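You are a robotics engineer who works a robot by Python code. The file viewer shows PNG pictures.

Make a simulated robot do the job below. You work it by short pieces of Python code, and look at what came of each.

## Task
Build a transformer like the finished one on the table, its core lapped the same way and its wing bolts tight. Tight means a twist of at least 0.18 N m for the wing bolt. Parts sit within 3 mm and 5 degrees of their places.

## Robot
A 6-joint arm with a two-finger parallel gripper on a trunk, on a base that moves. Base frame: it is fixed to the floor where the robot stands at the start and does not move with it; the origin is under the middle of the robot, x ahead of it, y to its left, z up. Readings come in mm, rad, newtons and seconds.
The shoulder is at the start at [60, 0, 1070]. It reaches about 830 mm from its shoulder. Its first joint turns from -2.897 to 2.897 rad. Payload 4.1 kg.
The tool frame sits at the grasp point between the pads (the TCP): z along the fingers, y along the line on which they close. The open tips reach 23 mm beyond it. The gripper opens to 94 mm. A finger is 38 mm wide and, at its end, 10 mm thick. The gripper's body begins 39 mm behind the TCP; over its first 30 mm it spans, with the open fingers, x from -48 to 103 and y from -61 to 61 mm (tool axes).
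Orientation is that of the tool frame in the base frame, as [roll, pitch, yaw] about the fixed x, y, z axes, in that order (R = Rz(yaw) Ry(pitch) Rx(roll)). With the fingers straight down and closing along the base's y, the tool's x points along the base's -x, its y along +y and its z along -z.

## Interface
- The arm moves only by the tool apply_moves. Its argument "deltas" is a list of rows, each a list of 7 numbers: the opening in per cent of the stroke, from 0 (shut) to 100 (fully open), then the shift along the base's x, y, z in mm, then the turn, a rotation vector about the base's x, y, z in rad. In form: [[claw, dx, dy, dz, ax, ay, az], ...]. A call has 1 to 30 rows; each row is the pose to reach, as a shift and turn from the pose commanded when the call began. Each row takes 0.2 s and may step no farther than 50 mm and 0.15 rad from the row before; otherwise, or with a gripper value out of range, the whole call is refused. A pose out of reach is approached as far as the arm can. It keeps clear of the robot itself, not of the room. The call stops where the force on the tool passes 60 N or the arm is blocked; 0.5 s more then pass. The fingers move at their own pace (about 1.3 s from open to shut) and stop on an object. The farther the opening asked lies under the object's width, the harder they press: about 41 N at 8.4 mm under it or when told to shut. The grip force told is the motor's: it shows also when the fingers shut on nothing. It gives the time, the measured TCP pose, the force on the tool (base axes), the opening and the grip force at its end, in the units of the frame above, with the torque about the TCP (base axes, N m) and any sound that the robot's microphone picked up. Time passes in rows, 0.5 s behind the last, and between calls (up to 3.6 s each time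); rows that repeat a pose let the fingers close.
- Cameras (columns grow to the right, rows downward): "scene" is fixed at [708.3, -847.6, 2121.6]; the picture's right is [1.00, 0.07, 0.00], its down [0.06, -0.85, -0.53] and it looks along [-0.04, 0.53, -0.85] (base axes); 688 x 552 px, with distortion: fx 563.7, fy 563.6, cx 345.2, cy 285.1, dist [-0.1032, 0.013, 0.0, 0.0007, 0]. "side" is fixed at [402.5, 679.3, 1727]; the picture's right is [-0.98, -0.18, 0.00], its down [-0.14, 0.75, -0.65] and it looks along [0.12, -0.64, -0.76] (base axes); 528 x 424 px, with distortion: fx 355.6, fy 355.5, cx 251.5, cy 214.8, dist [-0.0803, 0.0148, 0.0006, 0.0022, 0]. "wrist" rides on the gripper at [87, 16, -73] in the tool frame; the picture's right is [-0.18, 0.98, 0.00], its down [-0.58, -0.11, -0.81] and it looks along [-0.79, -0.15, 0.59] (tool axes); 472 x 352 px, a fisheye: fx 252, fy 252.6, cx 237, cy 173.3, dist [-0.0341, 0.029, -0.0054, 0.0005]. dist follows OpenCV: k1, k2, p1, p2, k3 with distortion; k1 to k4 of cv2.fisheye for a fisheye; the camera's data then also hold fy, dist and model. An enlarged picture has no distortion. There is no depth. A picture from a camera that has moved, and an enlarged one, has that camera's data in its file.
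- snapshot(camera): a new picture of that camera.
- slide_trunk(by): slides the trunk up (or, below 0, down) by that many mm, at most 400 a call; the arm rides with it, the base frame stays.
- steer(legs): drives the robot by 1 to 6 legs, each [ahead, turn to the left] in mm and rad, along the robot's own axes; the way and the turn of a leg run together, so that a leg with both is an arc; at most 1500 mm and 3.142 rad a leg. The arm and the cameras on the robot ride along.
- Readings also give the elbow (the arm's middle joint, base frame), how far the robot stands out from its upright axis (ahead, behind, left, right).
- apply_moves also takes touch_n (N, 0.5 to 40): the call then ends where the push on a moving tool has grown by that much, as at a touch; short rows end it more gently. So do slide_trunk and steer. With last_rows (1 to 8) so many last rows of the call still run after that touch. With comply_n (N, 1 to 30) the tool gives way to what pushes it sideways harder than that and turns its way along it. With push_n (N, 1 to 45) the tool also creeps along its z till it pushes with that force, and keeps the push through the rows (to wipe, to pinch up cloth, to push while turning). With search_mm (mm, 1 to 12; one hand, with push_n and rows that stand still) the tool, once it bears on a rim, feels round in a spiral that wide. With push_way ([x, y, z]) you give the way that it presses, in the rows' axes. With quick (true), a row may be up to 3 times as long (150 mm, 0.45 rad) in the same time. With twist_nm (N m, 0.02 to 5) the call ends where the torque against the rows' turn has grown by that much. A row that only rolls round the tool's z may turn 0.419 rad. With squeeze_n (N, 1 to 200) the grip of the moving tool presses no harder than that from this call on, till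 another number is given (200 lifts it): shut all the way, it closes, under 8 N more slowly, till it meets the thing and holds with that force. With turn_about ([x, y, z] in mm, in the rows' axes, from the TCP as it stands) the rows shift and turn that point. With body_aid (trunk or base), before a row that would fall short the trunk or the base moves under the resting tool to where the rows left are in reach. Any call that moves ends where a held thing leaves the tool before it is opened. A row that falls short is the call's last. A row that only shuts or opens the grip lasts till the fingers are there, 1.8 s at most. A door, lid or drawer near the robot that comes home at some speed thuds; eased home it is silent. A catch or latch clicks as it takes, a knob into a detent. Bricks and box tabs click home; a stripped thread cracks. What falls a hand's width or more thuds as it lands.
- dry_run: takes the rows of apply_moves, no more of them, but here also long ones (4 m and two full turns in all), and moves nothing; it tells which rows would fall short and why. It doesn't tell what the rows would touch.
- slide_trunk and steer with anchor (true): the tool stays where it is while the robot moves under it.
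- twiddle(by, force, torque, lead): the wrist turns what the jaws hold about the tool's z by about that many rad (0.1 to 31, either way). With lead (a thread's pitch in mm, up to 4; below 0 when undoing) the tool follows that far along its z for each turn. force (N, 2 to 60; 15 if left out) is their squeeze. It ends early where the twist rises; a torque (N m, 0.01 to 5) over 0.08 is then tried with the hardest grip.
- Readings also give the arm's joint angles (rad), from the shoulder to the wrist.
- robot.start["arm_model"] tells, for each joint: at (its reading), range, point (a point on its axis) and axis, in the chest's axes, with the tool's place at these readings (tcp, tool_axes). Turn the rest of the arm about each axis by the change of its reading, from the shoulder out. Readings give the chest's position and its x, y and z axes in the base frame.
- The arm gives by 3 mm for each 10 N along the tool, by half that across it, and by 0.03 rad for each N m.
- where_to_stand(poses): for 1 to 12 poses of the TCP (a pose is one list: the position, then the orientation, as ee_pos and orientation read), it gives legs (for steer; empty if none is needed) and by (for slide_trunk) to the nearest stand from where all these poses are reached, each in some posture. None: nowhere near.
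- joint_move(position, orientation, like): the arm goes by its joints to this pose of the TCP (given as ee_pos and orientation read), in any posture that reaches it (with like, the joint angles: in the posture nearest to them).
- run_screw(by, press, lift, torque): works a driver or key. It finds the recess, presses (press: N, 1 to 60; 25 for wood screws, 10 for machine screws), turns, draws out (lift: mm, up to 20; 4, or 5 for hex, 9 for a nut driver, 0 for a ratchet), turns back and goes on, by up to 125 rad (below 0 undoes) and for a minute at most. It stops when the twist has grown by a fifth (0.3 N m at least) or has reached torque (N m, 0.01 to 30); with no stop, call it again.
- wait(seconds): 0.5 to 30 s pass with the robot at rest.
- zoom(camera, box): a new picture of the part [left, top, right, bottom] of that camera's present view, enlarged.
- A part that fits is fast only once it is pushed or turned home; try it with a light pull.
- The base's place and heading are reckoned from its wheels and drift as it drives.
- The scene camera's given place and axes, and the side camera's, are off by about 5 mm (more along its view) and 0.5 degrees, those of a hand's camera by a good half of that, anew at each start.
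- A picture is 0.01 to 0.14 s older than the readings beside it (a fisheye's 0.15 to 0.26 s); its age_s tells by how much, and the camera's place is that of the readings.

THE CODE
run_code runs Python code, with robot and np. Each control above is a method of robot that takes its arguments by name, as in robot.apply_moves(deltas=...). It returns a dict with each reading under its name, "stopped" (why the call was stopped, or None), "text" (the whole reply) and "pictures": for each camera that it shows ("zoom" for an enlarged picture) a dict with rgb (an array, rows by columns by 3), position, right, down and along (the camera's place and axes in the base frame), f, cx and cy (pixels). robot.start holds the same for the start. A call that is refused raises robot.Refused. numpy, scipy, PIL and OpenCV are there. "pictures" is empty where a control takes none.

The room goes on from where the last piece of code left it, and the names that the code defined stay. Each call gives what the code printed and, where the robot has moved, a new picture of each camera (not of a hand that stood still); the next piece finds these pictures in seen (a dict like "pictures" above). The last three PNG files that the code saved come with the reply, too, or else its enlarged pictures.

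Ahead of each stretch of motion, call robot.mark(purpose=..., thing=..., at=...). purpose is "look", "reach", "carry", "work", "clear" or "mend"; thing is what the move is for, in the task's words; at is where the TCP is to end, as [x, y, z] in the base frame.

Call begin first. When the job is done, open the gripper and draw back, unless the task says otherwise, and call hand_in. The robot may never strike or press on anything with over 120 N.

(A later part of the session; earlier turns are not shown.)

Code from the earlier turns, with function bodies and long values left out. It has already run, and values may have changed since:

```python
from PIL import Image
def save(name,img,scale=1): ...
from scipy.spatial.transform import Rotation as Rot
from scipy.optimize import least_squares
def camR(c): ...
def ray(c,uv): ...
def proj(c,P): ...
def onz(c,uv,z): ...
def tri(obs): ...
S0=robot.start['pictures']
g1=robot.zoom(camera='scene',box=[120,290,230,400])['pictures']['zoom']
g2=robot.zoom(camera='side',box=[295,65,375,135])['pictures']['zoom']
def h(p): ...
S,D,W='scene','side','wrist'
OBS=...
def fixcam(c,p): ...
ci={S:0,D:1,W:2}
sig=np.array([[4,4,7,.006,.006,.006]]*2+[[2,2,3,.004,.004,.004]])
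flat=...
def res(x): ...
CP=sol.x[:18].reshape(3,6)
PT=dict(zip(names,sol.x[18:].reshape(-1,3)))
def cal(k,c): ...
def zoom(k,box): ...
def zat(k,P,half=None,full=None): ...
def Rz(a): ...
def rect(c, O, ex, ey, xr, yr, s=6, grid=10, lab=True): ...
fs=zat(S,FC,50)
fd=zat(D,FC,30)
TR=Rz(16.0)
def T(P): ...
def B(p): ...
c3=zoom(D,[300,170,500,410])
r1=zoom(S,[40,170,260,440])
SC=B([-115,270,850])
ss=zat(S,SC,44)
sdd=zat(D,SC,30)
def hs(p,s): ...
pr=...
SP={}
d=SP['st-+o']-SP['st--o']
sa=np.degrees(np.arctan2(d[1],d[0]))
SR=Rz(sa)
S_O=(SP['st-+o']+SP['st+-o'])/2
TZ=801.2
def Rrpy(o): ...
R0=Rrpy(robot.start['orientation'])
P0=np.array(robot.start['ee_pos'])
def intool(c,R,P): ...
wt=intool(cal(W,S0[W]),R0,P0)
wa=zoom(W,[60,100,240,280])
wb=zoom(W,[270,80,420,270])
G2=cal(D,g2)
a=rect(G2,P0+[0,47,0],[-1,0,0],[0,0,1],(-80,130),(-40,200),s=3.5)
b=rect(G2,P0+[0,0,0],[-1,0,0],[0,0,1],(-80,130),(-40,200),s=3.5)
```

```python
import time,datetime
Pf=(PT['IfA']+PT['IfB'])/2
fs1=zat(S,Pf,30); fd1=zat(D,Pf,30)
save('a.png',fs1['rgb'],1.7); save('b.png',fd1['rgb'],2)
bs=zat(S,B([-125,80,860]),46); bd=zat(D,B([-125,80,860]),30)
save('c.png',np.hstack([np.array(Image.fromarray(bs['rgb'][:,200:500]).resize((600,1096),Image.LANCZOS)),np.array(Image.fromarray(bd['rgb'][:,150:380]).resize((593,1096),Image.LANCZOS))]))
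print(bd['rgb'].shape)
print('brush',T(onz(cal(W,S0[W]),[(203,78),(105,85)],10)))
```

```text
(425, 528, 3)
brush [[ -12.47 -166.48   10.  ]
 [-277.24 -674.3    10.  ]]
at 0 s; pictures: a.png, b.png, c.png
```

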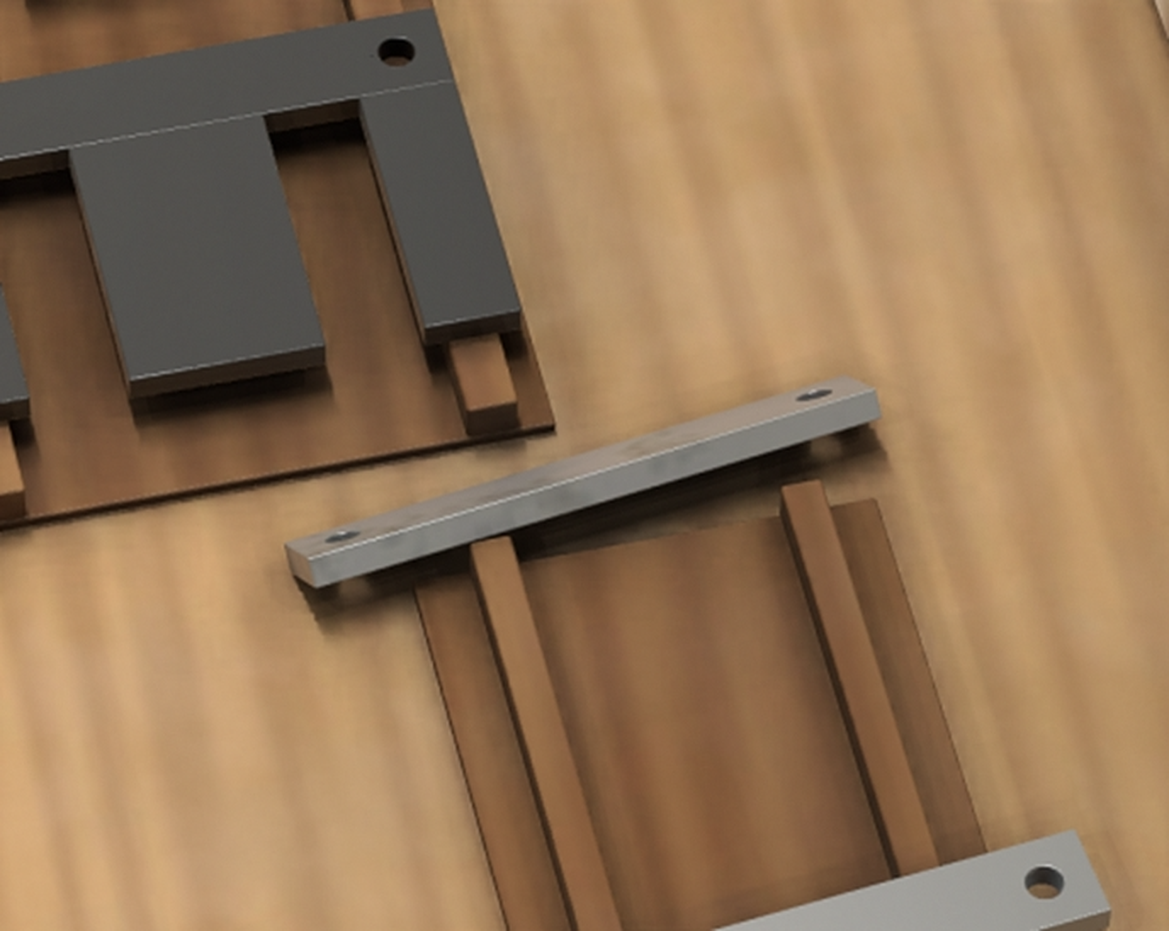

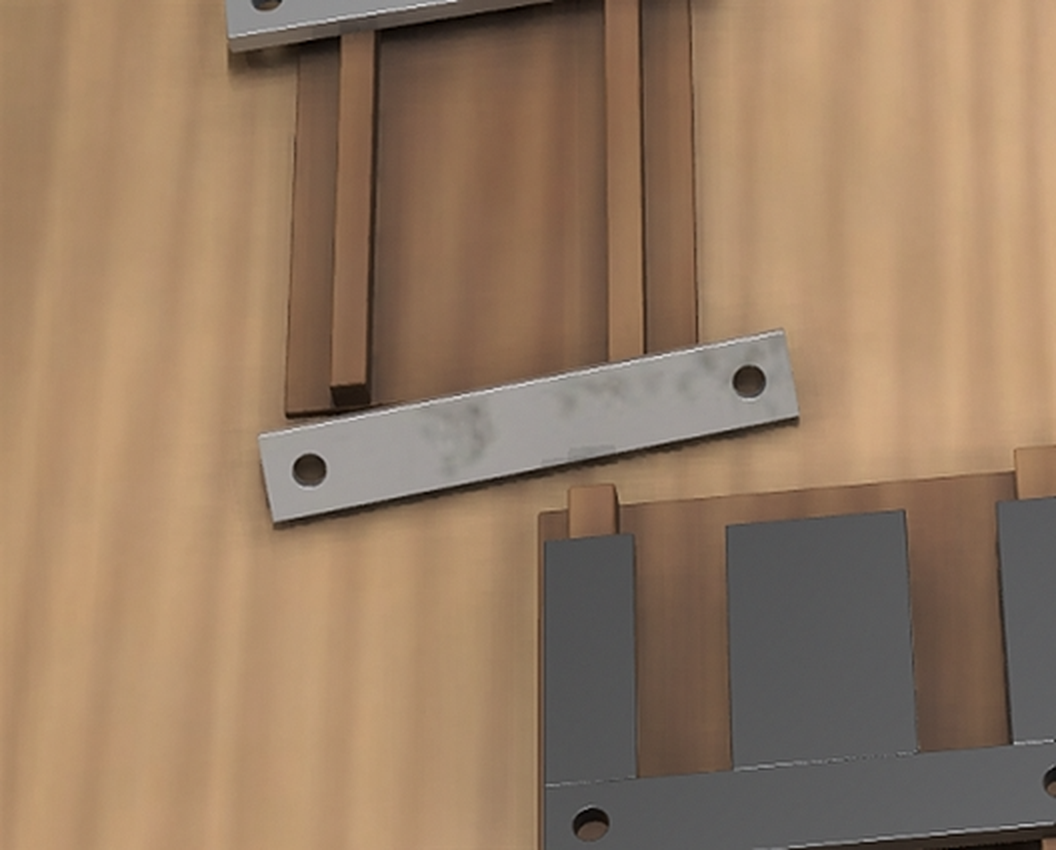

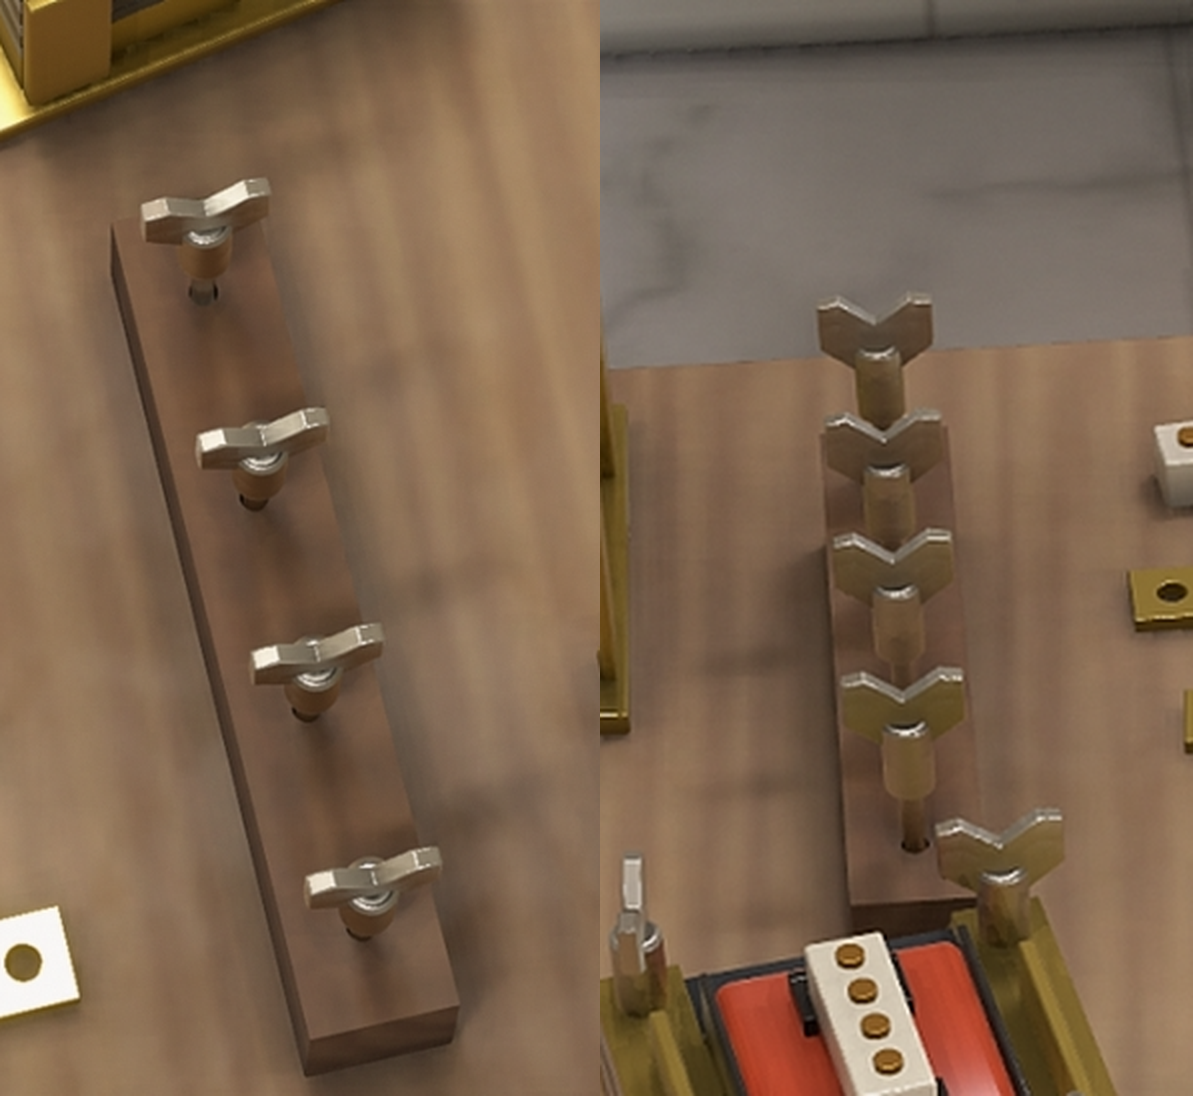

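```python
prs={'nearTop':((317,587),(783,329)),'nearLow':((287,545),(799,418)),'farTop':((877,390),(259,436)),'farLow':((852,376),(274,522)),'hA':((342,538),(749,381)),'hB':((814,394),(309,469)),'railfar':((801,483),(349,385))}
IF={}
for k,(a,b) in prs.items():
    P,e=tri([(fs1,hs(a,1.7)),(fd1,hs(b,2))]); IF[k]=T(P); print(k,T(P),e)
w=(IF['nearTop']+IF['farTop']-IF['nearLow']-IF['farLow'])/2; print(w,np.degrees(np.arctan2(w[2],np.hypot(w[0],w[1]))))
def bsu(p): a=hs(p,2); return (a[0]+200,a[1])
def bdu(p): return ((p[0]-600+0.5)/(593/230)-0.5+150,(p[1]+0.5)/(1096/425)-0.5)
for k,(a,b) in {'b1L':((155,209),(950,674)),'b1R':((257,187),(853,680)),'b2L':((210,440),(938,535)),'b2R':((314,417),(846,539)),'b3L':((264,657),(928,414)),'b3R':((370,633),(840,418)),'b4L':((318,882),(918,297)),'b4R':((427,857),(830,301)),'hole1':((203,294),(915,846))}.items():
    P,e=tri([(bs,bsu(a)),(bd,bdu(b))]); print(k,T(P),e)
AM=robot.start['arm_model']
def fk(q):
    M=np.eye(4); M[:3,:3]=np.array(AM['tool_axes']).T; M[:3,3]=AM['tcp']; pts=[]
    A=np.eye(4)
    for i in range(7):
        pts.append((A@np.r_[AM['point'][i],1])[:3])
        ax=np.array(AM['axis'][i],float)
        if np.linalg.norm(ax)<0.1: continue
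        R=Rot.from_rotvec(ax/np.linalg.norm(ax)*(q[i]-AM['at'][i])).as_matrix(); p=np.array(AM['point'][i])
        J=np.eye(4); J[:3,:3]=R; J[:3,3]=p-R@p; A=A@J
    return A@M,np.array(pts)
IDX=[0,1,3,4,5,6]; LO=np.array(AM['range'])[IDX,0]; HI=np.array(AM['range'])[IDX,1]
def ik(P,R,q0=None):
    q0=np.array(AM['at'] if q0 is None else q0,float)
    def f(x):
        q=q0.copy(); q[IDX]=x; M,_=fk(q)
        return np.r_[M[:3,3]-P,200*Rot.from_matrix(M[:3,:3]@R.T).as_rotvec()]
    s=least_squares(f,np.clip(q0[IDX],LO+1e-3,HI-1e-3),bounds=(LO,HI)); q=q0.copy(); q[IDX]=s.x
    return q,np.linalg.norm(s.fun)
for q4 in (0.035,0.1,0.22,0.4,0.6,0.8,2.4,2.56):
    q=np.array(AM['at']); q[3]=q4; _,p=fk(q); print(q4,np.linalg.norm(p[5]-p[1]))
```

```text
nearTop [-71.01 636.95 814.1 ] [0.05 0.05]
nearLow [-73.18 654.27 805.11] [0.09 0.09]
farTop [ 40.84 655.74 818.4 ] [0.12 0.12]
farLow [ 39.57 669.42 805.7 ] [0.48 0.48]
hA [-63.48 648.39 812.24] [0.25 0.25]
hB [ 30.6  661.57 812.85] [0.2 0.2]
railfar [ 22.85 641.41 813.22] [0.02 0.02]
[  1.72 -15.5   10.84] 34.79915634030218
b1L [-135.91  145.16  878.21] [0.2 0.2]
b1R [-115.19  145.15  878.25] [0.08 0.08]
b2L [-135.93   96.77  878.1 ] [0.44 0.44]
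b2R [-115.54   96.66  878.52] [0. 0.]
b3L [-135.79   52.84  878.06] [0.39 0.39]
b3R [-115.61   52.78  878.46] [0.31 0.31]
b4L [-135.8     8.92  878.2 ] [0.57 0.57]
b4R [-115.32    8.86  878.56] [0.05 0.05]
hole1 [-125.65  142.75  830.5 ] [0.3 0.3]
0.035 650.1070560647249
0.1 651.750741756248
0.22 652.9785958522716
0.4 650.4212666700083
0.6 641.4162013156155
0.8 626.0120855694927
2.4 303.5811753219899
2.56 256.59632527302153
at 0 s; pictures: none, as the robot has not moved
```

```python
o=T([0,0,0]); tgt=np.array([-525,392.]); d=tgt-o[:2]; hd=np.degrees(np.arctan2(d[1],d[0])); print(o,np.linalg.norm(d),hd)
Itc=(PT['ItA']+PT['ItB'])/2
robot.mark(purpose='reach',thing='I sheet',at=[float(Itc[0]),float(Itc[1]),825.])
r=robot.slide_trunk(by=50); print(r['text'])
r=robot.steer(legs=[[0,float(np.radians(hd+16))],[float(np.linalg.norm(d)),0],[0,float(np.radians(-hd))]]); print(r['text'])
```

```text
[-702.22  696.14    0.  ] 352.00526803120374 -59.77029228925867
time_s: 1.2
ee_pos: [335.0, -357.3, 1105.7]
orientation: [-3.142, 0.001, 3.141]
contact_force: [-0.1, 0.3, 0.3]
torque: [-0.03, -0.03, -0.01]
width: 94.0
grasp_force: 0.0
joint angles: [0.913, 0.326, 0.0, 1.717, 0.0, 1.098, -0.913]
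elbow: [143.1, -105.5, 1402.4]
trunk travel left (down, up): [-550.0, 40.0]
robot x, y, heading: [1.0, 2.3, -0.003]
stands out: [389.0, 255.0, 270.0, 417.0]
chest position: [-0.3, 0.5, 1119.3]
chest axes: [[1.0, 0.0, 0.0], [0.0, 1.0, 0.0], [0.0, 0.0, 1.0]]
time_s: 8.2
ee_pos: [682.6, -491.3, 1106.6]
orientation: [3.14, -0.002, -2.852]
contact_force: [0.2, -0.1, -0.2]
torque: [0.01, 0.0, 0.02]
width: 94.0
grasp_force: 0.1
joint angles: [0.913, 0.325, 0.0, 1.717, 0.0, 1.098, -0.913]
elbow: [423.0, -306.6, 1405.2]
trunk travel left (down, up): [-550.0, 40.0]
robot x, y, heading: [261.2, -245.8, 0.287]
stands out: [388.0, 261.0, 270.0, 418.0]
chest position: [258.2, -245.1, 1119.9]
chest axes: [[0.9583, 0.2858, 0.0001], [-0.2858, 0.9583, 0.0001], [-0.0001, -0.0001, 1.0]]
at 8 s; pictures: scene, wrist, side
```

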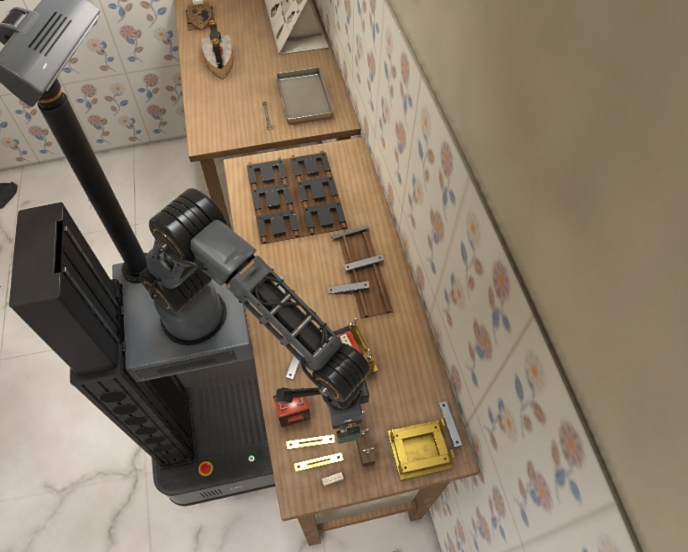

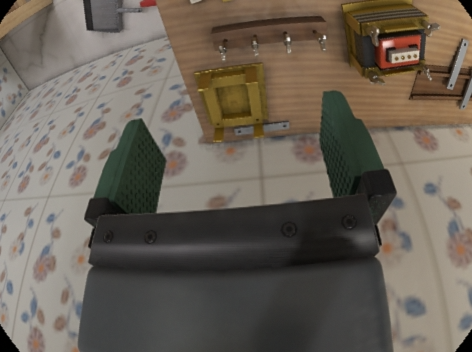

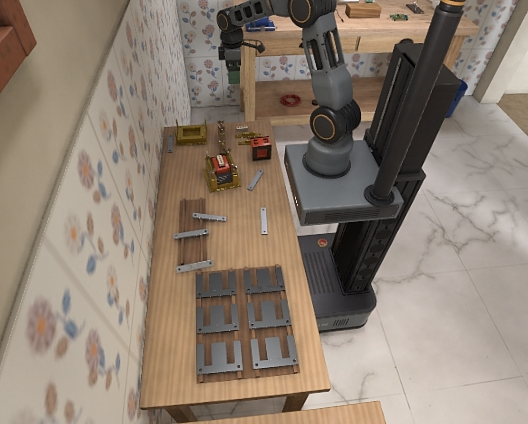

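```python
print({k:(v if k not in('pictures','text') else None) for k,v in r.items()})
def rawzoom(k,box): return robot.zoom(camera=k,box=[int(round(v)) for v in box])['pictures']['zoom']
R1=r
v1=rawzoom(W,[190,58,295,148]); v2=rawzoom(W,[335,0,440,90]); v3=rawzoom(W,[400,25,472,120])
print({a:(b if a!='rgb' else b.shape) for a,b in v1.items()})
print({a:(b if a!='rgb' else b.shape) for a,b in seen[W].items()})
save('a.png',v1['rgb'],2);save('b.png',v2['rgb'],2);save('c.png',v3['rgb'],2)
```

```text
{'stopped': None, 'text': None, 'time_s': 8.2, 'ee_pos': [682.6, -491.3, 1106.6], 'orientation': [3.14, -0.002, -2.852], 'contact_force': [0.2, -0.1, -0.2], 'torque': [0.01, 0.0, 0.02], 'width': 94.0, 'grasp_force': 0.1, 'joint angles': [0.913, 0.325, 0.0, 1.717, 0.0, 1.098, -0.913], 'elbow': [423.0, -306.6, 1405.2], 'trunk travel left (down, up)': [-550.0, 40.0], 'robot x, y, heading': [261.2, -245.8, 0.287], 'stands out': [388.0, 261.0, 270.0, 418.0], 'chest position': [258.2, -245.1, 1119.9], 'chest axes': [[0.9583, 0.2858, 0.0001], [-0.2858, 0.9583, 0.0001], [-0.0001, -0.0001, 1.0]], 'pictures': None}
{'position': array([ 592.8, -500.2, 1179.5]), 'right': array([-0.1 ,  0.99, -0.  ]), 'down': array([0.59, 0.06, 0.81]), 'along': array([ 0.8 ,  0.08, -0.59]), 'f': 1026.9, 'cx': 210.4, 'cy': 546.6, 'age_s': 0.207, 'rgb': (472, 472, 3)}
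{'position': array([ 592.8, -500.2, 1179.5]), 'right': array([-0.1 ,  0.99, -0.  ]), 'down': array([0.59, 0.06, 0.81]), 'along': array([ 0.8 ,  0.08, -0.59]), 'f': 252.0, 'cx': 237.0, 'cy': 173.3, 'fy': 252.6, 'dist': array([-0.03,  0.03, -0.01,  0.  ]), 'model': 'fisheye', 'age_s': 0.207, 'rgb': (352, 472, 3)}
at 8 s; pictures: a.png, b.png, c.png
```

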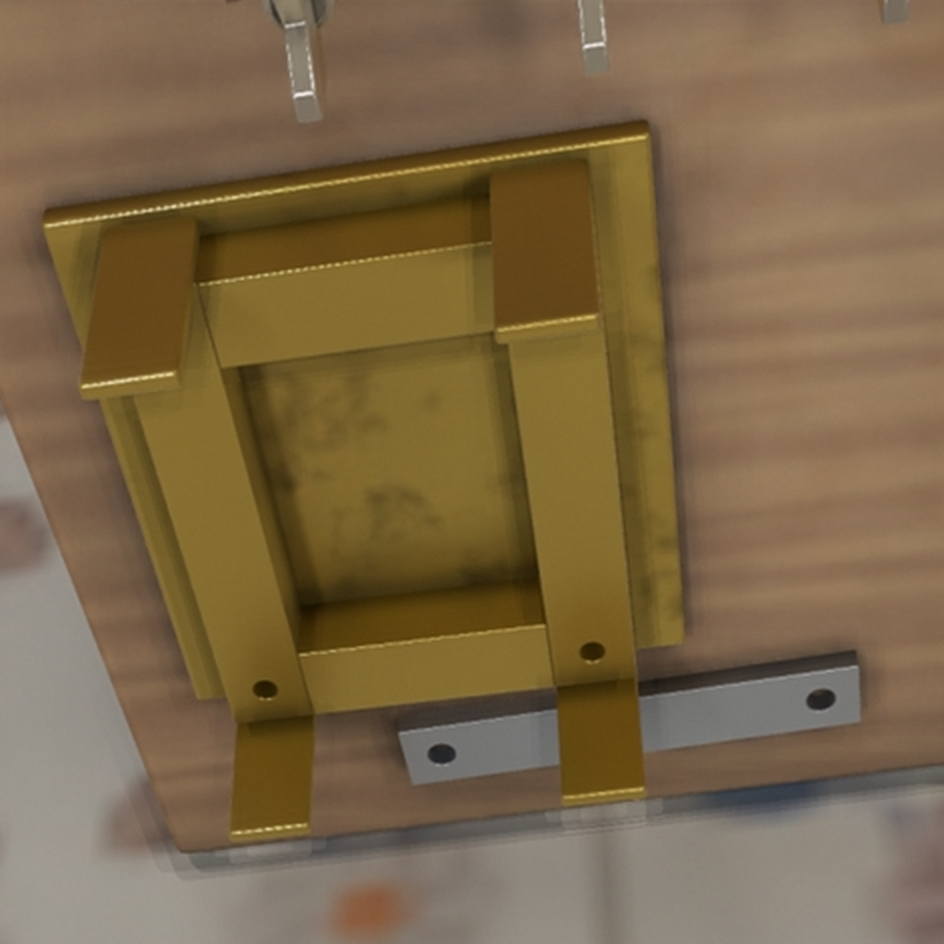

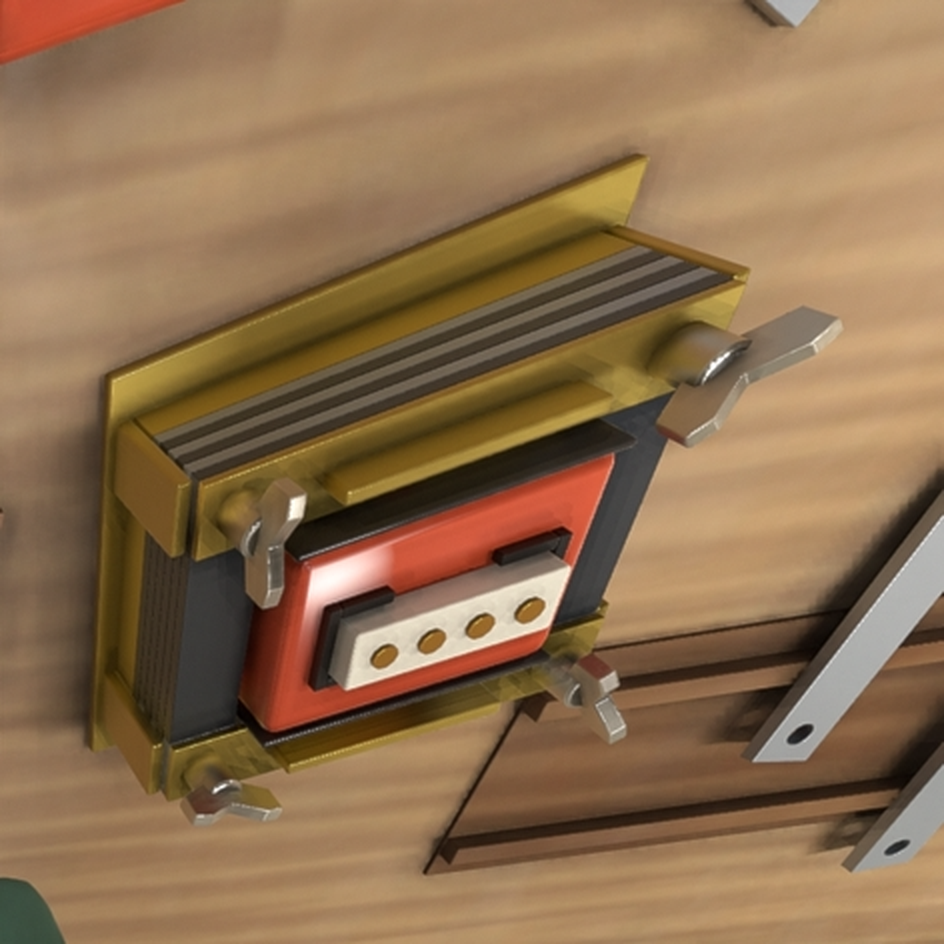

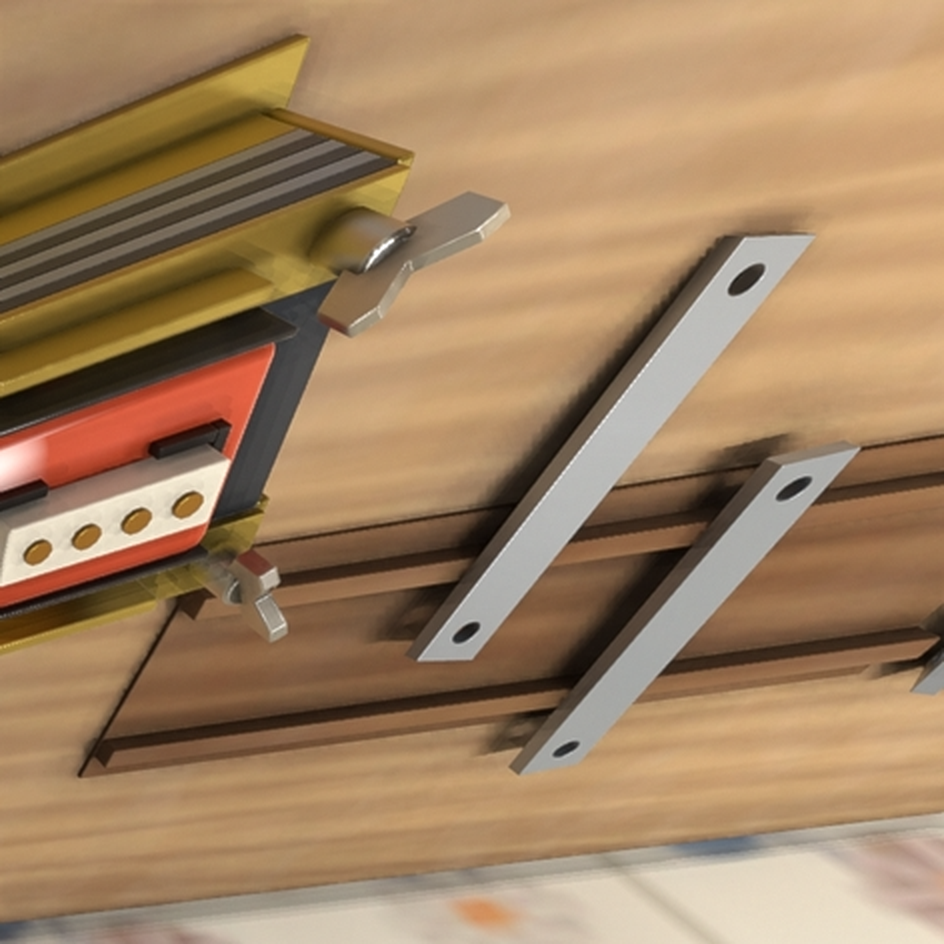

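```python
def camT(c):
    d=dict(c); d['position']=T(c['position'])
    for k in ('right','down','along'): d[k]=np.array(c[k],float)@TR
    return d
def move_cam(c,Rm,t,piv):
    d=dict(c); d['position']=Rm@(c['position']-piv)+piv+t
    for k in ('right','down','along'): d[k]=Rm@np.array(c[k])
    return d
def poseT(r): return T(r['ee_pos']),TR.T@Rrpy(r['orientation'])
PIV=np.array([-200.,300,0])
VIEWS={0:dict(stand=0,pose=poseT(robot.start)),1:dict(stand=1,pose=poseT(R1))}
O2=[]  # (view, raw camera in T, uv, name)
RAW={S:camT(S0[S]),D:camT(S0[D])}
def rawT(k,c):  # fixed-camera picture with the nominal pose
    d=dict(c)
    for a in ('position','right','down','along'): d[a]=RAW[k][a]
    return d
def add(v,c,s,**kw):
    cc=rawT(v,c) if v in (S,D) else camT(c)
    cc={a:b for a,b in cc.items() if a!='rgb'}
    for n,uv in kw.items(): O2.append((v,cc,np.array(hs(uv,s)),n))
for n,L in OBS.items():
    for k,c,uv in L:
        if n in('F1','F2','F3','F4') and k==D: continue
        add(0 if k==W else k,c,1,**{n:uv})
add(1,v1,2,F2=(592,651.5),F4=(265,689.5),IbA=(820.5,699),IbB=(441.5,754),p3=(45,225),p1=(650,135),p2=(684,644),p4=(198,699))
add(S,fs,1.5,F1=(318.5,312),F2=(628.5,245.5),F3=(388,572.5),F4=(707,502.5),p1=(245,273),p2=(651,188),p3=(347,674),p4=(773,579))
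add(D,fd,2,F1=(682,510),F2=(360,526),F3=(682,356),F4=(371.5,371.5),IbA=(224.5,695),IbB=(231,495.5),p2=(313,622),p1=(743,599))
add(1,v2,2,ts1=(384,656),ts4=(530,610),IsB=(800,734),ImB=(897,847))
add(1,v3,2,IsA=(746,279),IsB=(466.5,632),ImA=(794,488),ImB=(566.5,749),ts4=(188,505),ts1=(38,552))
add(S,ss,2,ts1=(733,525),ts4=(665,385)); add(D,sdd,2.5,ts1=(632,326),ts4=(671,430))
LM={n:T(p) for n,p in PT.items()}; LM.update(ts1=T(SP['ts1']),ts4=T(SP['ts4']),p1=np.array([-63,59,806.]),p2=np.array([63,59,806.]),p3=np.array([-63,-59,806.]),p4=np.array([63,-59,806.]))
# points of the hand: (view of the camera, camera, uv, view of the pose, tool point, sigma in mm)
def nomW(c):
    d={a:b for a,b in c.items() if a!='rgb'}
    for a in ('position','right','down','along'): d[a]=camT(S0[W])[a]
    return d
HP=[(S,rawT(S,g1),(358,418),0,(0,-56,23),1.5),(D,rawT(D,g2),(202,387),0,(0,56,23),1.5),
 (0,nomW(wa),hs((443,122),1.7),0,(18.5,-47.5,23),.7),(0,nomW(wa),hs((547,272),1.7),0,(-18.5,-47.5,23),.7),
 (0,nomW(wb),hs((1062-802,108),1.7),0,(18.5,47.5,23),.7),(0,nomW(wb),hs((1040-802,285),1.7),0,(-18.5,47.5,23),.7)]
FLAT=[list(g) for g in flat]+[['p1','p2','p3','p4']]
CAL=dict(cp=CP.copy(),drift={0:np.zeros(3),1:np.zeros(3)},vn={})
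def drift(st,cal_=None):
    d=(cal_ or CAL)['drift'][st]; return Rot.from_rotvec([0,0,d[2]]).as_matrix(),np.array([d[0],d[1],0])
def truepose(v,cal_=None):
    cal_=cal_ or CAL; P,R=VIEWS[v]['pose']; n=cal_['vn'].get(v,np.zeros(6)); Rm,t=drift(VIEWS[v]['stand'],cal_)
    return Rm@(P+n[:3]-PIV)+PIV+t,Rm@Rot.from_rotvec(n[3:]).as_matrix()@R
def truecam(v,c,cal_=None):
    cal_=cal_ or CAL
    if v in (S,D): return fixcam(c,cal_['cp'][ci[v]])
    c=fixcam(c,cal_['cp'][2]); n=cal_['vn'].get(v,np.zeros(6))
    c=move_cam(c,Rot.from_rotvec(n[3:]).as_matrix(),n[:3],VIEWS[v]['pose'][0])
    Rm,t=drift(VIEWS[v]['stand'],cal_); return move_cam(c,Rm,t,PIV)
EXTRA=[]
def bundle(show=1.0):
    global CAL,LM
    from scipy.sparse import lil_matrix
    nm=sorted({o[3] for o in O2}); sts=[s for s in CAL['drift'] if s!=0]; vs=list(VIEWS)
    x0=np.r_[CAL['cp'].ravel(),np.ravel([CAL['drift'][s] for s in sts]),np.ravel([CAL['vn'].get(v,np.zeros(6)) for v in vs]),np.ravel([LM[n] for n in nm])]
    grp={}
    for v,c,uv,n in O2: grp.setdefault(id(c),(v,c,[],[])); grp[id(c)][2].append(uv); grp[id(c)][3].append(nm.index(n))
    def un(x):
        i=18; dr={0:np.zeros(3)}
        for s in sts: dr[s]=x[i:i+3]; i+=3
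        vn={}
        for v in vs: vn[v]=x[i:i+6]; i+=6
        return dict(cp=x[:18].reshape(3,6),drift=dr,vn=vn),x[i:].reshape(-1,3)
    def f(x):
        C,X=un(x); r=[(C['cp']/sig).ravel()]
        r+=[C['drift'][s]/[10,10,.02] for s in sts]+[C['vn'][v]/[.5,.5,.5,.0015,.0015,.0015] for v in vs]
        for v,c,uv,ii in grp.values(): r.append((proj(truecam(v,c,C),X[ii])-uv).ravel()/0.5)
        for v,c,uv,pv,pt,sg in HP:
            P,R=truepose(pv,C); Q=P+R@pt; cc=truecam(v,c,C)
            r.append((proj(cc,Q)[0]-uv)*np.linalg.norm(Q-cc['position'])/cc['f']/sg)
        for g in FLAT:
            z=X[[nm.index(n) for n in g],2]; r.append((z-z.mean())/0.15)
        L=dict(zip(nm,X))
        r+=[np.atleast_1d(e(L,C)) for e in EXTRA]
        return np.concatenate(r)
    s=least_squares(f,x0,loss='soft_l1',x_scale='jac',max_nfev=25)
    CAL,X=un(s.x); LM.update(zip(nm,X))
    print('cost',s.cost); print(np.c_[CAL['cp'][:,:3],np.degrees(CAL['cp'][:,3:])]); print({k:(v[:2],np.degrees(v[2]).round(2)) for k,v in CAL['drift'].items()})
    for v,c,uv,n in O2:
        e=proj(truecam(v,c),LM[n])[0]-uv
        if np.linalg.norm(e)>show: print('  ',v,n,e)
t0=time.time(); bundle(); print(time.time()-t0)
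for v,n in CAL['vn'].items(): print(v,n[:3],n[3:]*1000)
for v,c,uv,pv,pt,sg in HP:
    P,R=truepose(pv); Q=P+R@pt; cc=truecam(v,c); print((proj(cc,Q)[0]-uv)*np.linalg.norm(Q-cc['position'])/cc['f'])
for n in ['F1','F2','F3','F4','p1','p2','p3','p4','ItA','ItB','IbA','IbB','InA','InB','E1a','E1b','c1']: print(n,LM[n])
```

```text
cost 43.73354356569416
[[-6.41 -0.74  3.79  0.02 -0.84 -0.6 ]
 [ 4.08  0.92 -0.35  0.1  -0.04 -0.17]
 [ 2.06 -1.38 -5.39  0.15 -0.08  0.18]]
{0: (array([0., 0.]), np.float64(0.0)), 1: (array([0.46, 0.78]), np.float64(0.12))}
   side s2A [-0.07 -1.09]
   side s2B [-0.07  1.27]
   side InA [-1.04  0.07]
   1 p2 [-0.66 -1.03]
   scene p1 [-0.51 -1.1 ]
23.96304225921631
0 [ 0.09 -0.05 -0.24] [-0.56 -0.2   0.37]
1 [0.   0.   0.27] [0.03 0.05 0.01]
[-0.56 -1.26]
[ 0.67 -1.04]
[ 0.43 -0.75]
[0.08 0.16]
[ 0.04 -0.37]
[-0.39  0.45]
F1 [-47.52  40.29 823.03]
F2 [ 47.25  38.9  823.09]
F3 [-48.48 -36.   823.04]
F4 [ 46.23 -37.42 823.06]
p1 [-63.04  61.78 805.61]
p2 [ 63.45  59.69 805.63]
p3 [-64.74 -56.78 805.64]
p4 [ 61.97 -58.76 805.65]
ItA [-242.46  540.93  806.22]
ItB [-250.11  446.35  806.17]
IbA [ 87.18  91.88 806.15]
IbB [ 89.95  -2.88 806.13]
InA [-263.88  253.74  806.21]
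InB [-216.56  336.54  806.12]
E1a [-265.36  963.66  818.69]
E1b [-170.72  963.84  818.65]
c1 [-311.79  181.13  870.46]
at 8 s; pictures: none, as the robot has not moved
```

```python
TZ=800.1
def Rt(a,lean=0,roll=0):
    a=np.radians(a); hx=np.array([np.cos(a),np.sin(a),0]); z=np.array([0,0,-1.])
    R=np.c_[hx,np.cross(z,hx),z]
    return R@Rot.from_euler('y',lean,degrees=True).as_matrix()@Rot.from_euler('x',roll,degrees=True).as_matrix()
print(Rt(0,25))
STAND=1; LAST=r
def meas(r=None):
    P,R=poseT(r or LAST); Rm,t=drift(STAND); return Rm@(P-PIV)+PIV+t,Rm@R
def toBase(P):
    Rm,t=drift(STAND); return B(Rm.T@(np.array(P,float)-PIV-t)+PIV)
def mark(purpose,thing,P): robot.mark(purpose=purpose,thing=thing,at=[round(float(v),1) for v in toBase(P)])
CMD=list(truepose(1)); CLAW=94.
def rowsof(seq):
    Rm,_=drift(STAND); M=TR@Rm.T; out=[]
    for P,R,w in seq:
        out.append([float(np.clip(w/94*100,0,100))]+[float(v) for v in M@(P-CMD[0])]+[float(v) for v in M@Rot.from_matrix(R@CMD[1].T).as_rotvec()])
    return out
def plan(wps,v=45,w=0.135,blend=40,ease=(2,3)):
    # wps: (P,R,opening); None keeps the last. Corners are rounded, ends eased
    K=[(CMD[0],CMD[1],CLAW)]
    for P,R,o in wps: K.append((K[-1][0] if P is None else np.array(P,float),K[-1][1] if R is None else R,K[-1][2] if o is None else o))
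    def st(i,s):
        a,b=K[i],K[i+1]; return a[0]+(b[0]-a[0])*s,Rot.from_rotvec(s*Rot.from_matrix(b[1]@a[1].T).as_rotvec()).as_matrix()@a[1],a[2]+(b[2]-a[2])*s
    def mix(a,b,s): return a[0]+(b[0]-a[0])*s,Rot.from_rotvec(s*Rot.from_matrix(b[1]@a[1].T).as_rotvec()).as_matrix()@a[1],a[2]+(b[2]-a[2])*s
    n=len(K)-1; Ls=[max(np.linalg.norm(K[i+1][0]-K[i][0]),1e-6) for i in range(n)]
    bl=blend if np.ndim(blend) else [blend]*(n-1)
    fr=[(0,0)]+[(min(.5,bl[i]/Ls[i]),min(.5,bl[i]/Ls[i+1])) for i in range(n-1)]+[(0,0)]
    dense=[]
    for i in range(n):
        dense+=[st(i,s) for s in np.linspace(fr[i][1],1-fr[i+1][0],25)]
        if i<n-1:
            a,c=st(i,1-fr[i+1][0]),st(i+1,fr[i+1][1])
            dense+=[mix(mix(a,K[i+1],s),mix(K[i+1],c,s),s) for s in np.linspace(0,1,15)[1:-1]]
    tt=[0]
    for a,b in zip(dense,dense[1:]): tt.append(tt[-1]+max(np.linalg.norm(b[0]-a[0])/v,Rot.from_matrix(b[1]@a[1].T).magnitude()/w,1e-9))
    tt=np.array(tt); N=1
    while True:
        k=np.arange(N); sp=np.minimum(1,np.minimum((k+1)/(ease[0]+1),(N-k)/(ease[1]+1)))
        if sp.sum()>=tt[-1]-1e-6: break
        N+=1
    out=[]
    for t in np.cumsum(sp)/sp.sum()*tt[-1]:
        j=min(np.searchsorted(tt,t),len(tt)-1); j=max(j,1); out.append(mix(dense[j-1],dense[j],np.clip((t-tt[j-1])/(tt[j]-tt[j-1]),0,1)))
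    out[-1]=K[-1]
    return out
def report(r):
    P,R=meas(r); e=Rot.from_matrix(R@CMD[1].T).as_rotvec()
    print('t',r['time_s'],'P',P,'err',P-CMD[0],'rot(mrad)',np.round(e*1000),'F',np.array(r['contact_force'])@TR,'M',np.array(r['torque'])@TR,'w',r['width'],r['grasp_force'],'q',r['joint angles'],'trunk',r['chest position'][2])
    std={'time_s','ee_pos','orientation','contact_force','torque','width','grasp_force','joint angles','elbow','trunk travel left (down, up)','robot x, y, heading','stands out','chest position','chest axes'}
    for l in r['text'].split('\n'):
        if l.split(':')[0] not in std: print('   >>',l)
def run(seq,quiet=False,**kw):
    global CMD,CLAW,LAST
    for i in range(0,len(seq),30):
        s=seq[i:i+30]; r=robot.apply_moves(deltas=rowsof(s),**kw); LAST=r; CLAW=s[-1][2]
        if r['stopped']:
            CMD=list(meas(r)); report(r); print('STOPPED',r['stopped']); return r
        CMD=[s[-1][0].copy(),s[-1][1].copy()]
    if not quiet: report(r)
    return r
def go(wps,v=45,w=0.135,blend=40,ease=(2,3),**kw): return run(plan(wps,v,w,blend,ease),**kw)
def grip(o,n=1,**kw): return run([(CMD[0],CMD[1],o)]*n,**kw)
def dry(seq):
    print(robot.dry_run(deltas=rowsof(seq[:30]))['text'])
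def mid(a,b): return (LM[a]+LM[b])/2
def ang(a,b): d=LM[b]-LM[a]; return np.degrees(np.arctan2(d[1],d[0]))
c_=mid('ItA','ItB'); a_=ang('ItA','ItB'); print(c_,a_,CMD[0])
pre=np.array([c_[0],c_[1],TZ+23+35])
seq=plan([([-215,330,1010],Rt(245),40),([c_[0],c_[1],930],Rt(a_),32),(pre,None,32)],blend=[150,45]); print(len(seq)); dry(seq)
```

```text
[[ 0.91  0.    0.42]
 [ 0.   -1.    0.  ]
 [ 0.42  0.   -0.91]]
[-246.29  493.64  806.2 ] -94.6253786282996 [-180.5    36.54 1106.87]
16
would fall short: row 10, 11, 12, 13, 14, 15, 16 (row 10: joint 3 at its end (1 is at the shoulder); short by 35.0 mm and 0.087 rad; the last pose is in reach with the trunk moved by -200.0 mm; with body_aid the robot looks for a place from which the rows are in reach)
at 8 s; pictures: scene, wrist, side
```

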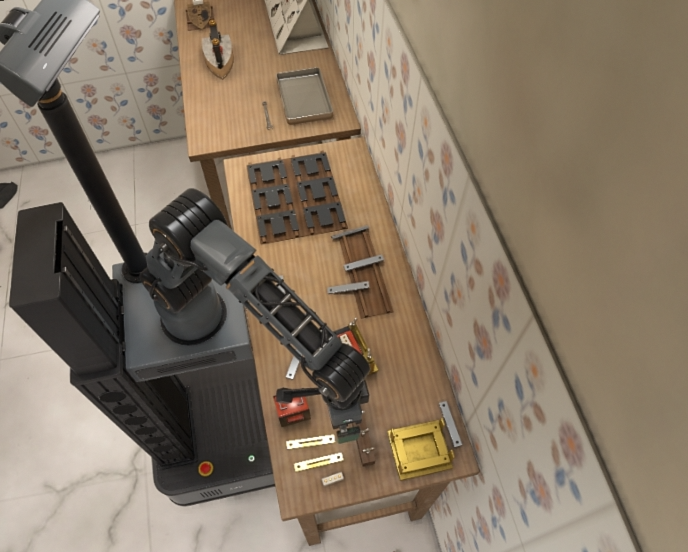

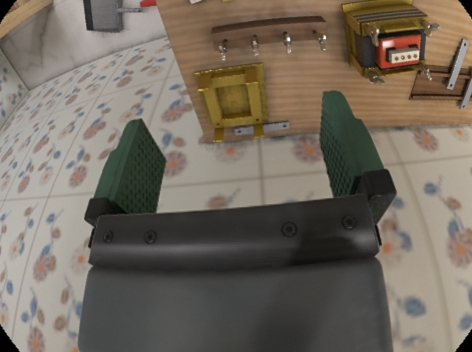

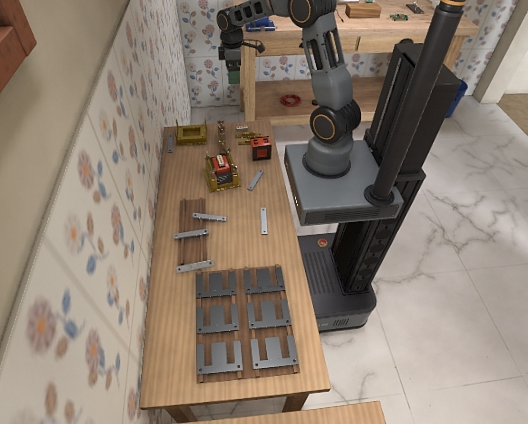

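```python
SH=np.array([-465.5,392.5,1120.])
def chestT(r=None):
    r=r or LAST; Rm,t=drift(STAND); return Rm@(T(r['chest position'])-PIV)+PIV+t, Rm@TR.T@np.array(r['chest axes']).T
cp_,cR_=chestT(); SH=cp_+cR_@[60,0,0]; print(SH,np.degrees(np.arctan2(cR_[1,0],cR_[0,0])))
def ikT(P,R,dz=0,dx=0,q0=None):
    cp_,cR_=chestT(); q,e=ik(cR_.T@(np.array(P,float)-cp_-[dx,0,dz]),cR_.T@R,q0 if q0 is not None else LAST['joint angles']); return q,round(e,1)
for z in (823.5,840,858,880):
    P=np.array([c_[0],c_[1],z]); print(z,ikT(P,Rt(a_)),np.linalg.norm(P+[0,0,177]-SH))
    dry([(np.array([-150,400,900.]),Rt(a_),32),(np.array([-190,493,z]),Rt(a_),32),(P,Rt(a_),32)])
```

```text
[-461.31  390.25 1119.91] 0.722109713262298
823.5 (array([-0.44,  0.68,  0.  ,  2.53,  0.  , -0.07, -1.04]), np.float64(0.0)) 266.8011202748835
every row is in reach
840 (array([-0.44,  0.61,  0.  ,  2.55, -0.  , -0.02, -1.04]), np.float64(0.0)) 259.8358900920595
every row is in reach
858 (array([-0.44,  0.54,  0.  ,  2.57, -0.  ,  0.04, -1.04]), np.float64(1.2)) 253.2470607528009
would fall short: row 3 (row 3: joint 3 at its end (1 is at the shoulder); short by 6.0 mm and 0.0 rad; the last pose is in reach with the trunk moved by -200.0 mm; with body_aid the robot looks for a place from which the rows are in reach)
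880 (array([-0.44,  0.45,  0.  ,  2.57, -0.  ,  0.15, -1.04]), np.float64(6.2)) 246.7432061474699
would fall short: row 3 (row 3: joint 3 at its end (1 is at the shoulder); short by 13.0 mm and 0.0 rad; the last pose is in reach with the trunk moved by -200.0 mm; with body_aid the robot looks for a place from which the rows are in reach)
at 8 s; pictures: scene, wrist, side
```

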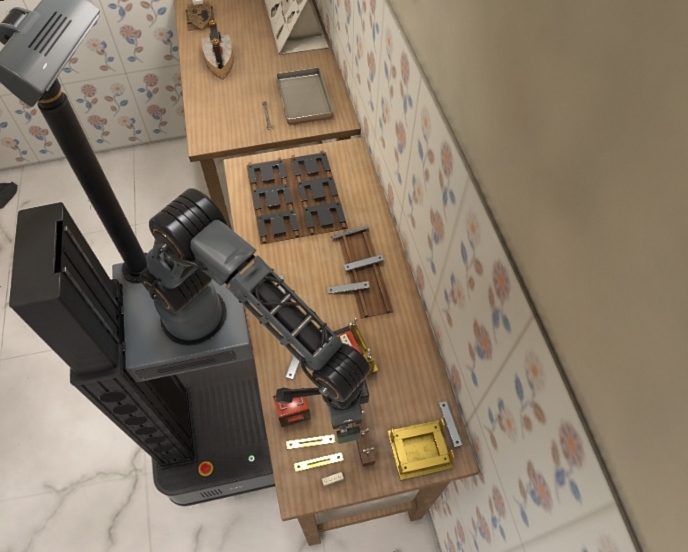

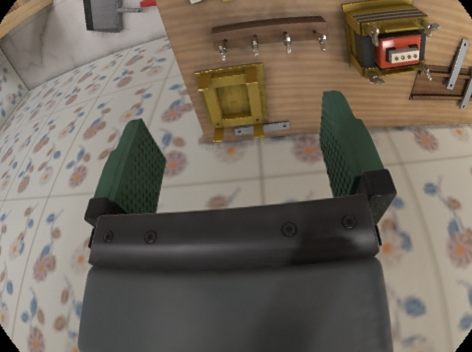

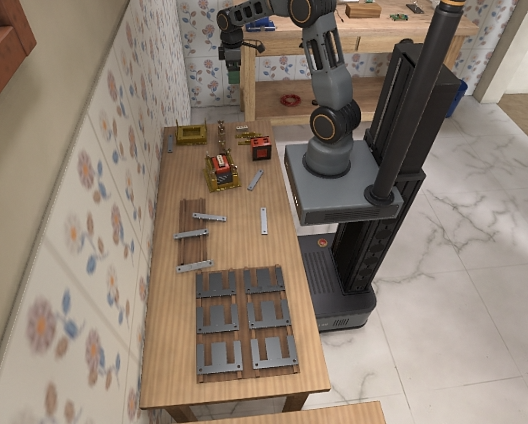

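```python
def check(seq,v=False):
    cp_,cR_=chestT(); SH=cp_+cR_@[60,0,0]
    d=np.array([np.linalg.norm(P-177*R[:,2]-SH) for P,R,_ in seq]); q=LAST['joint angles']; Q=[];E=[]
    for P,R,_ in seq: q,e=ikT(P,R,q0=q); Q.append(q); E.append(e)
    Q=np.array(Q); mg=np.minimum(Q[:,IDX]-LO,HI-Q[:,IDX]).min(0)
    print('rows',len(seq),'wrist dist %.0f..%.0f'%(d.min(),d.max()),'ik err',max(E),'margins',mg,'max dq',np.abs(np.diff(np.vstack([LAST['joint angles'],Q]),axis=0)).max(0)[IDX],'end',Q[-1])
    if v: print(Q)
    return d.min()>260 and d.max()<646 and max(E)<0.5
pre=np.array([c_[0],c_[1],838.])
seq=plan([([-180,350,1000],Rt(245),40),([-200,490,905],Rt(a_),32),(pre+[3,0,3],None,32),(pre,None,32)],blend=[150,50,3])
if check(seq):
    mark('reach','I sheet',[c_[0],c_[1],823.5]); r=run(seq)
```

```text
rows 16 wrist dist 261..470 ik err 0.0 margins [1.97 1.44 0.02 2.86 0.93 1.74] max dq [0.14 0.12 0.12 0.   0.12 0.07] end [-0.44  0.62  0.    2.55  0.   -0.03 -1.04]
t 11.8 P [-248.15  495.17  837.6 ] err [-1.87  1.53 -0.4 ] rot(mrad) [ 1. -1. -1.] F [ 0.45 -0.96 -0.2 ] M [-0.03  0.03  0.02] w 32.6 0.1 q [-0.442, 0.623, 0.0, 2.548, -0.01, -0.033, -1.025] trunk 1119.9
   >> joints allow a turn about the tool's z of: [0.524, -2.269]
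at 12 s; pictures: scene, wrist, side
```

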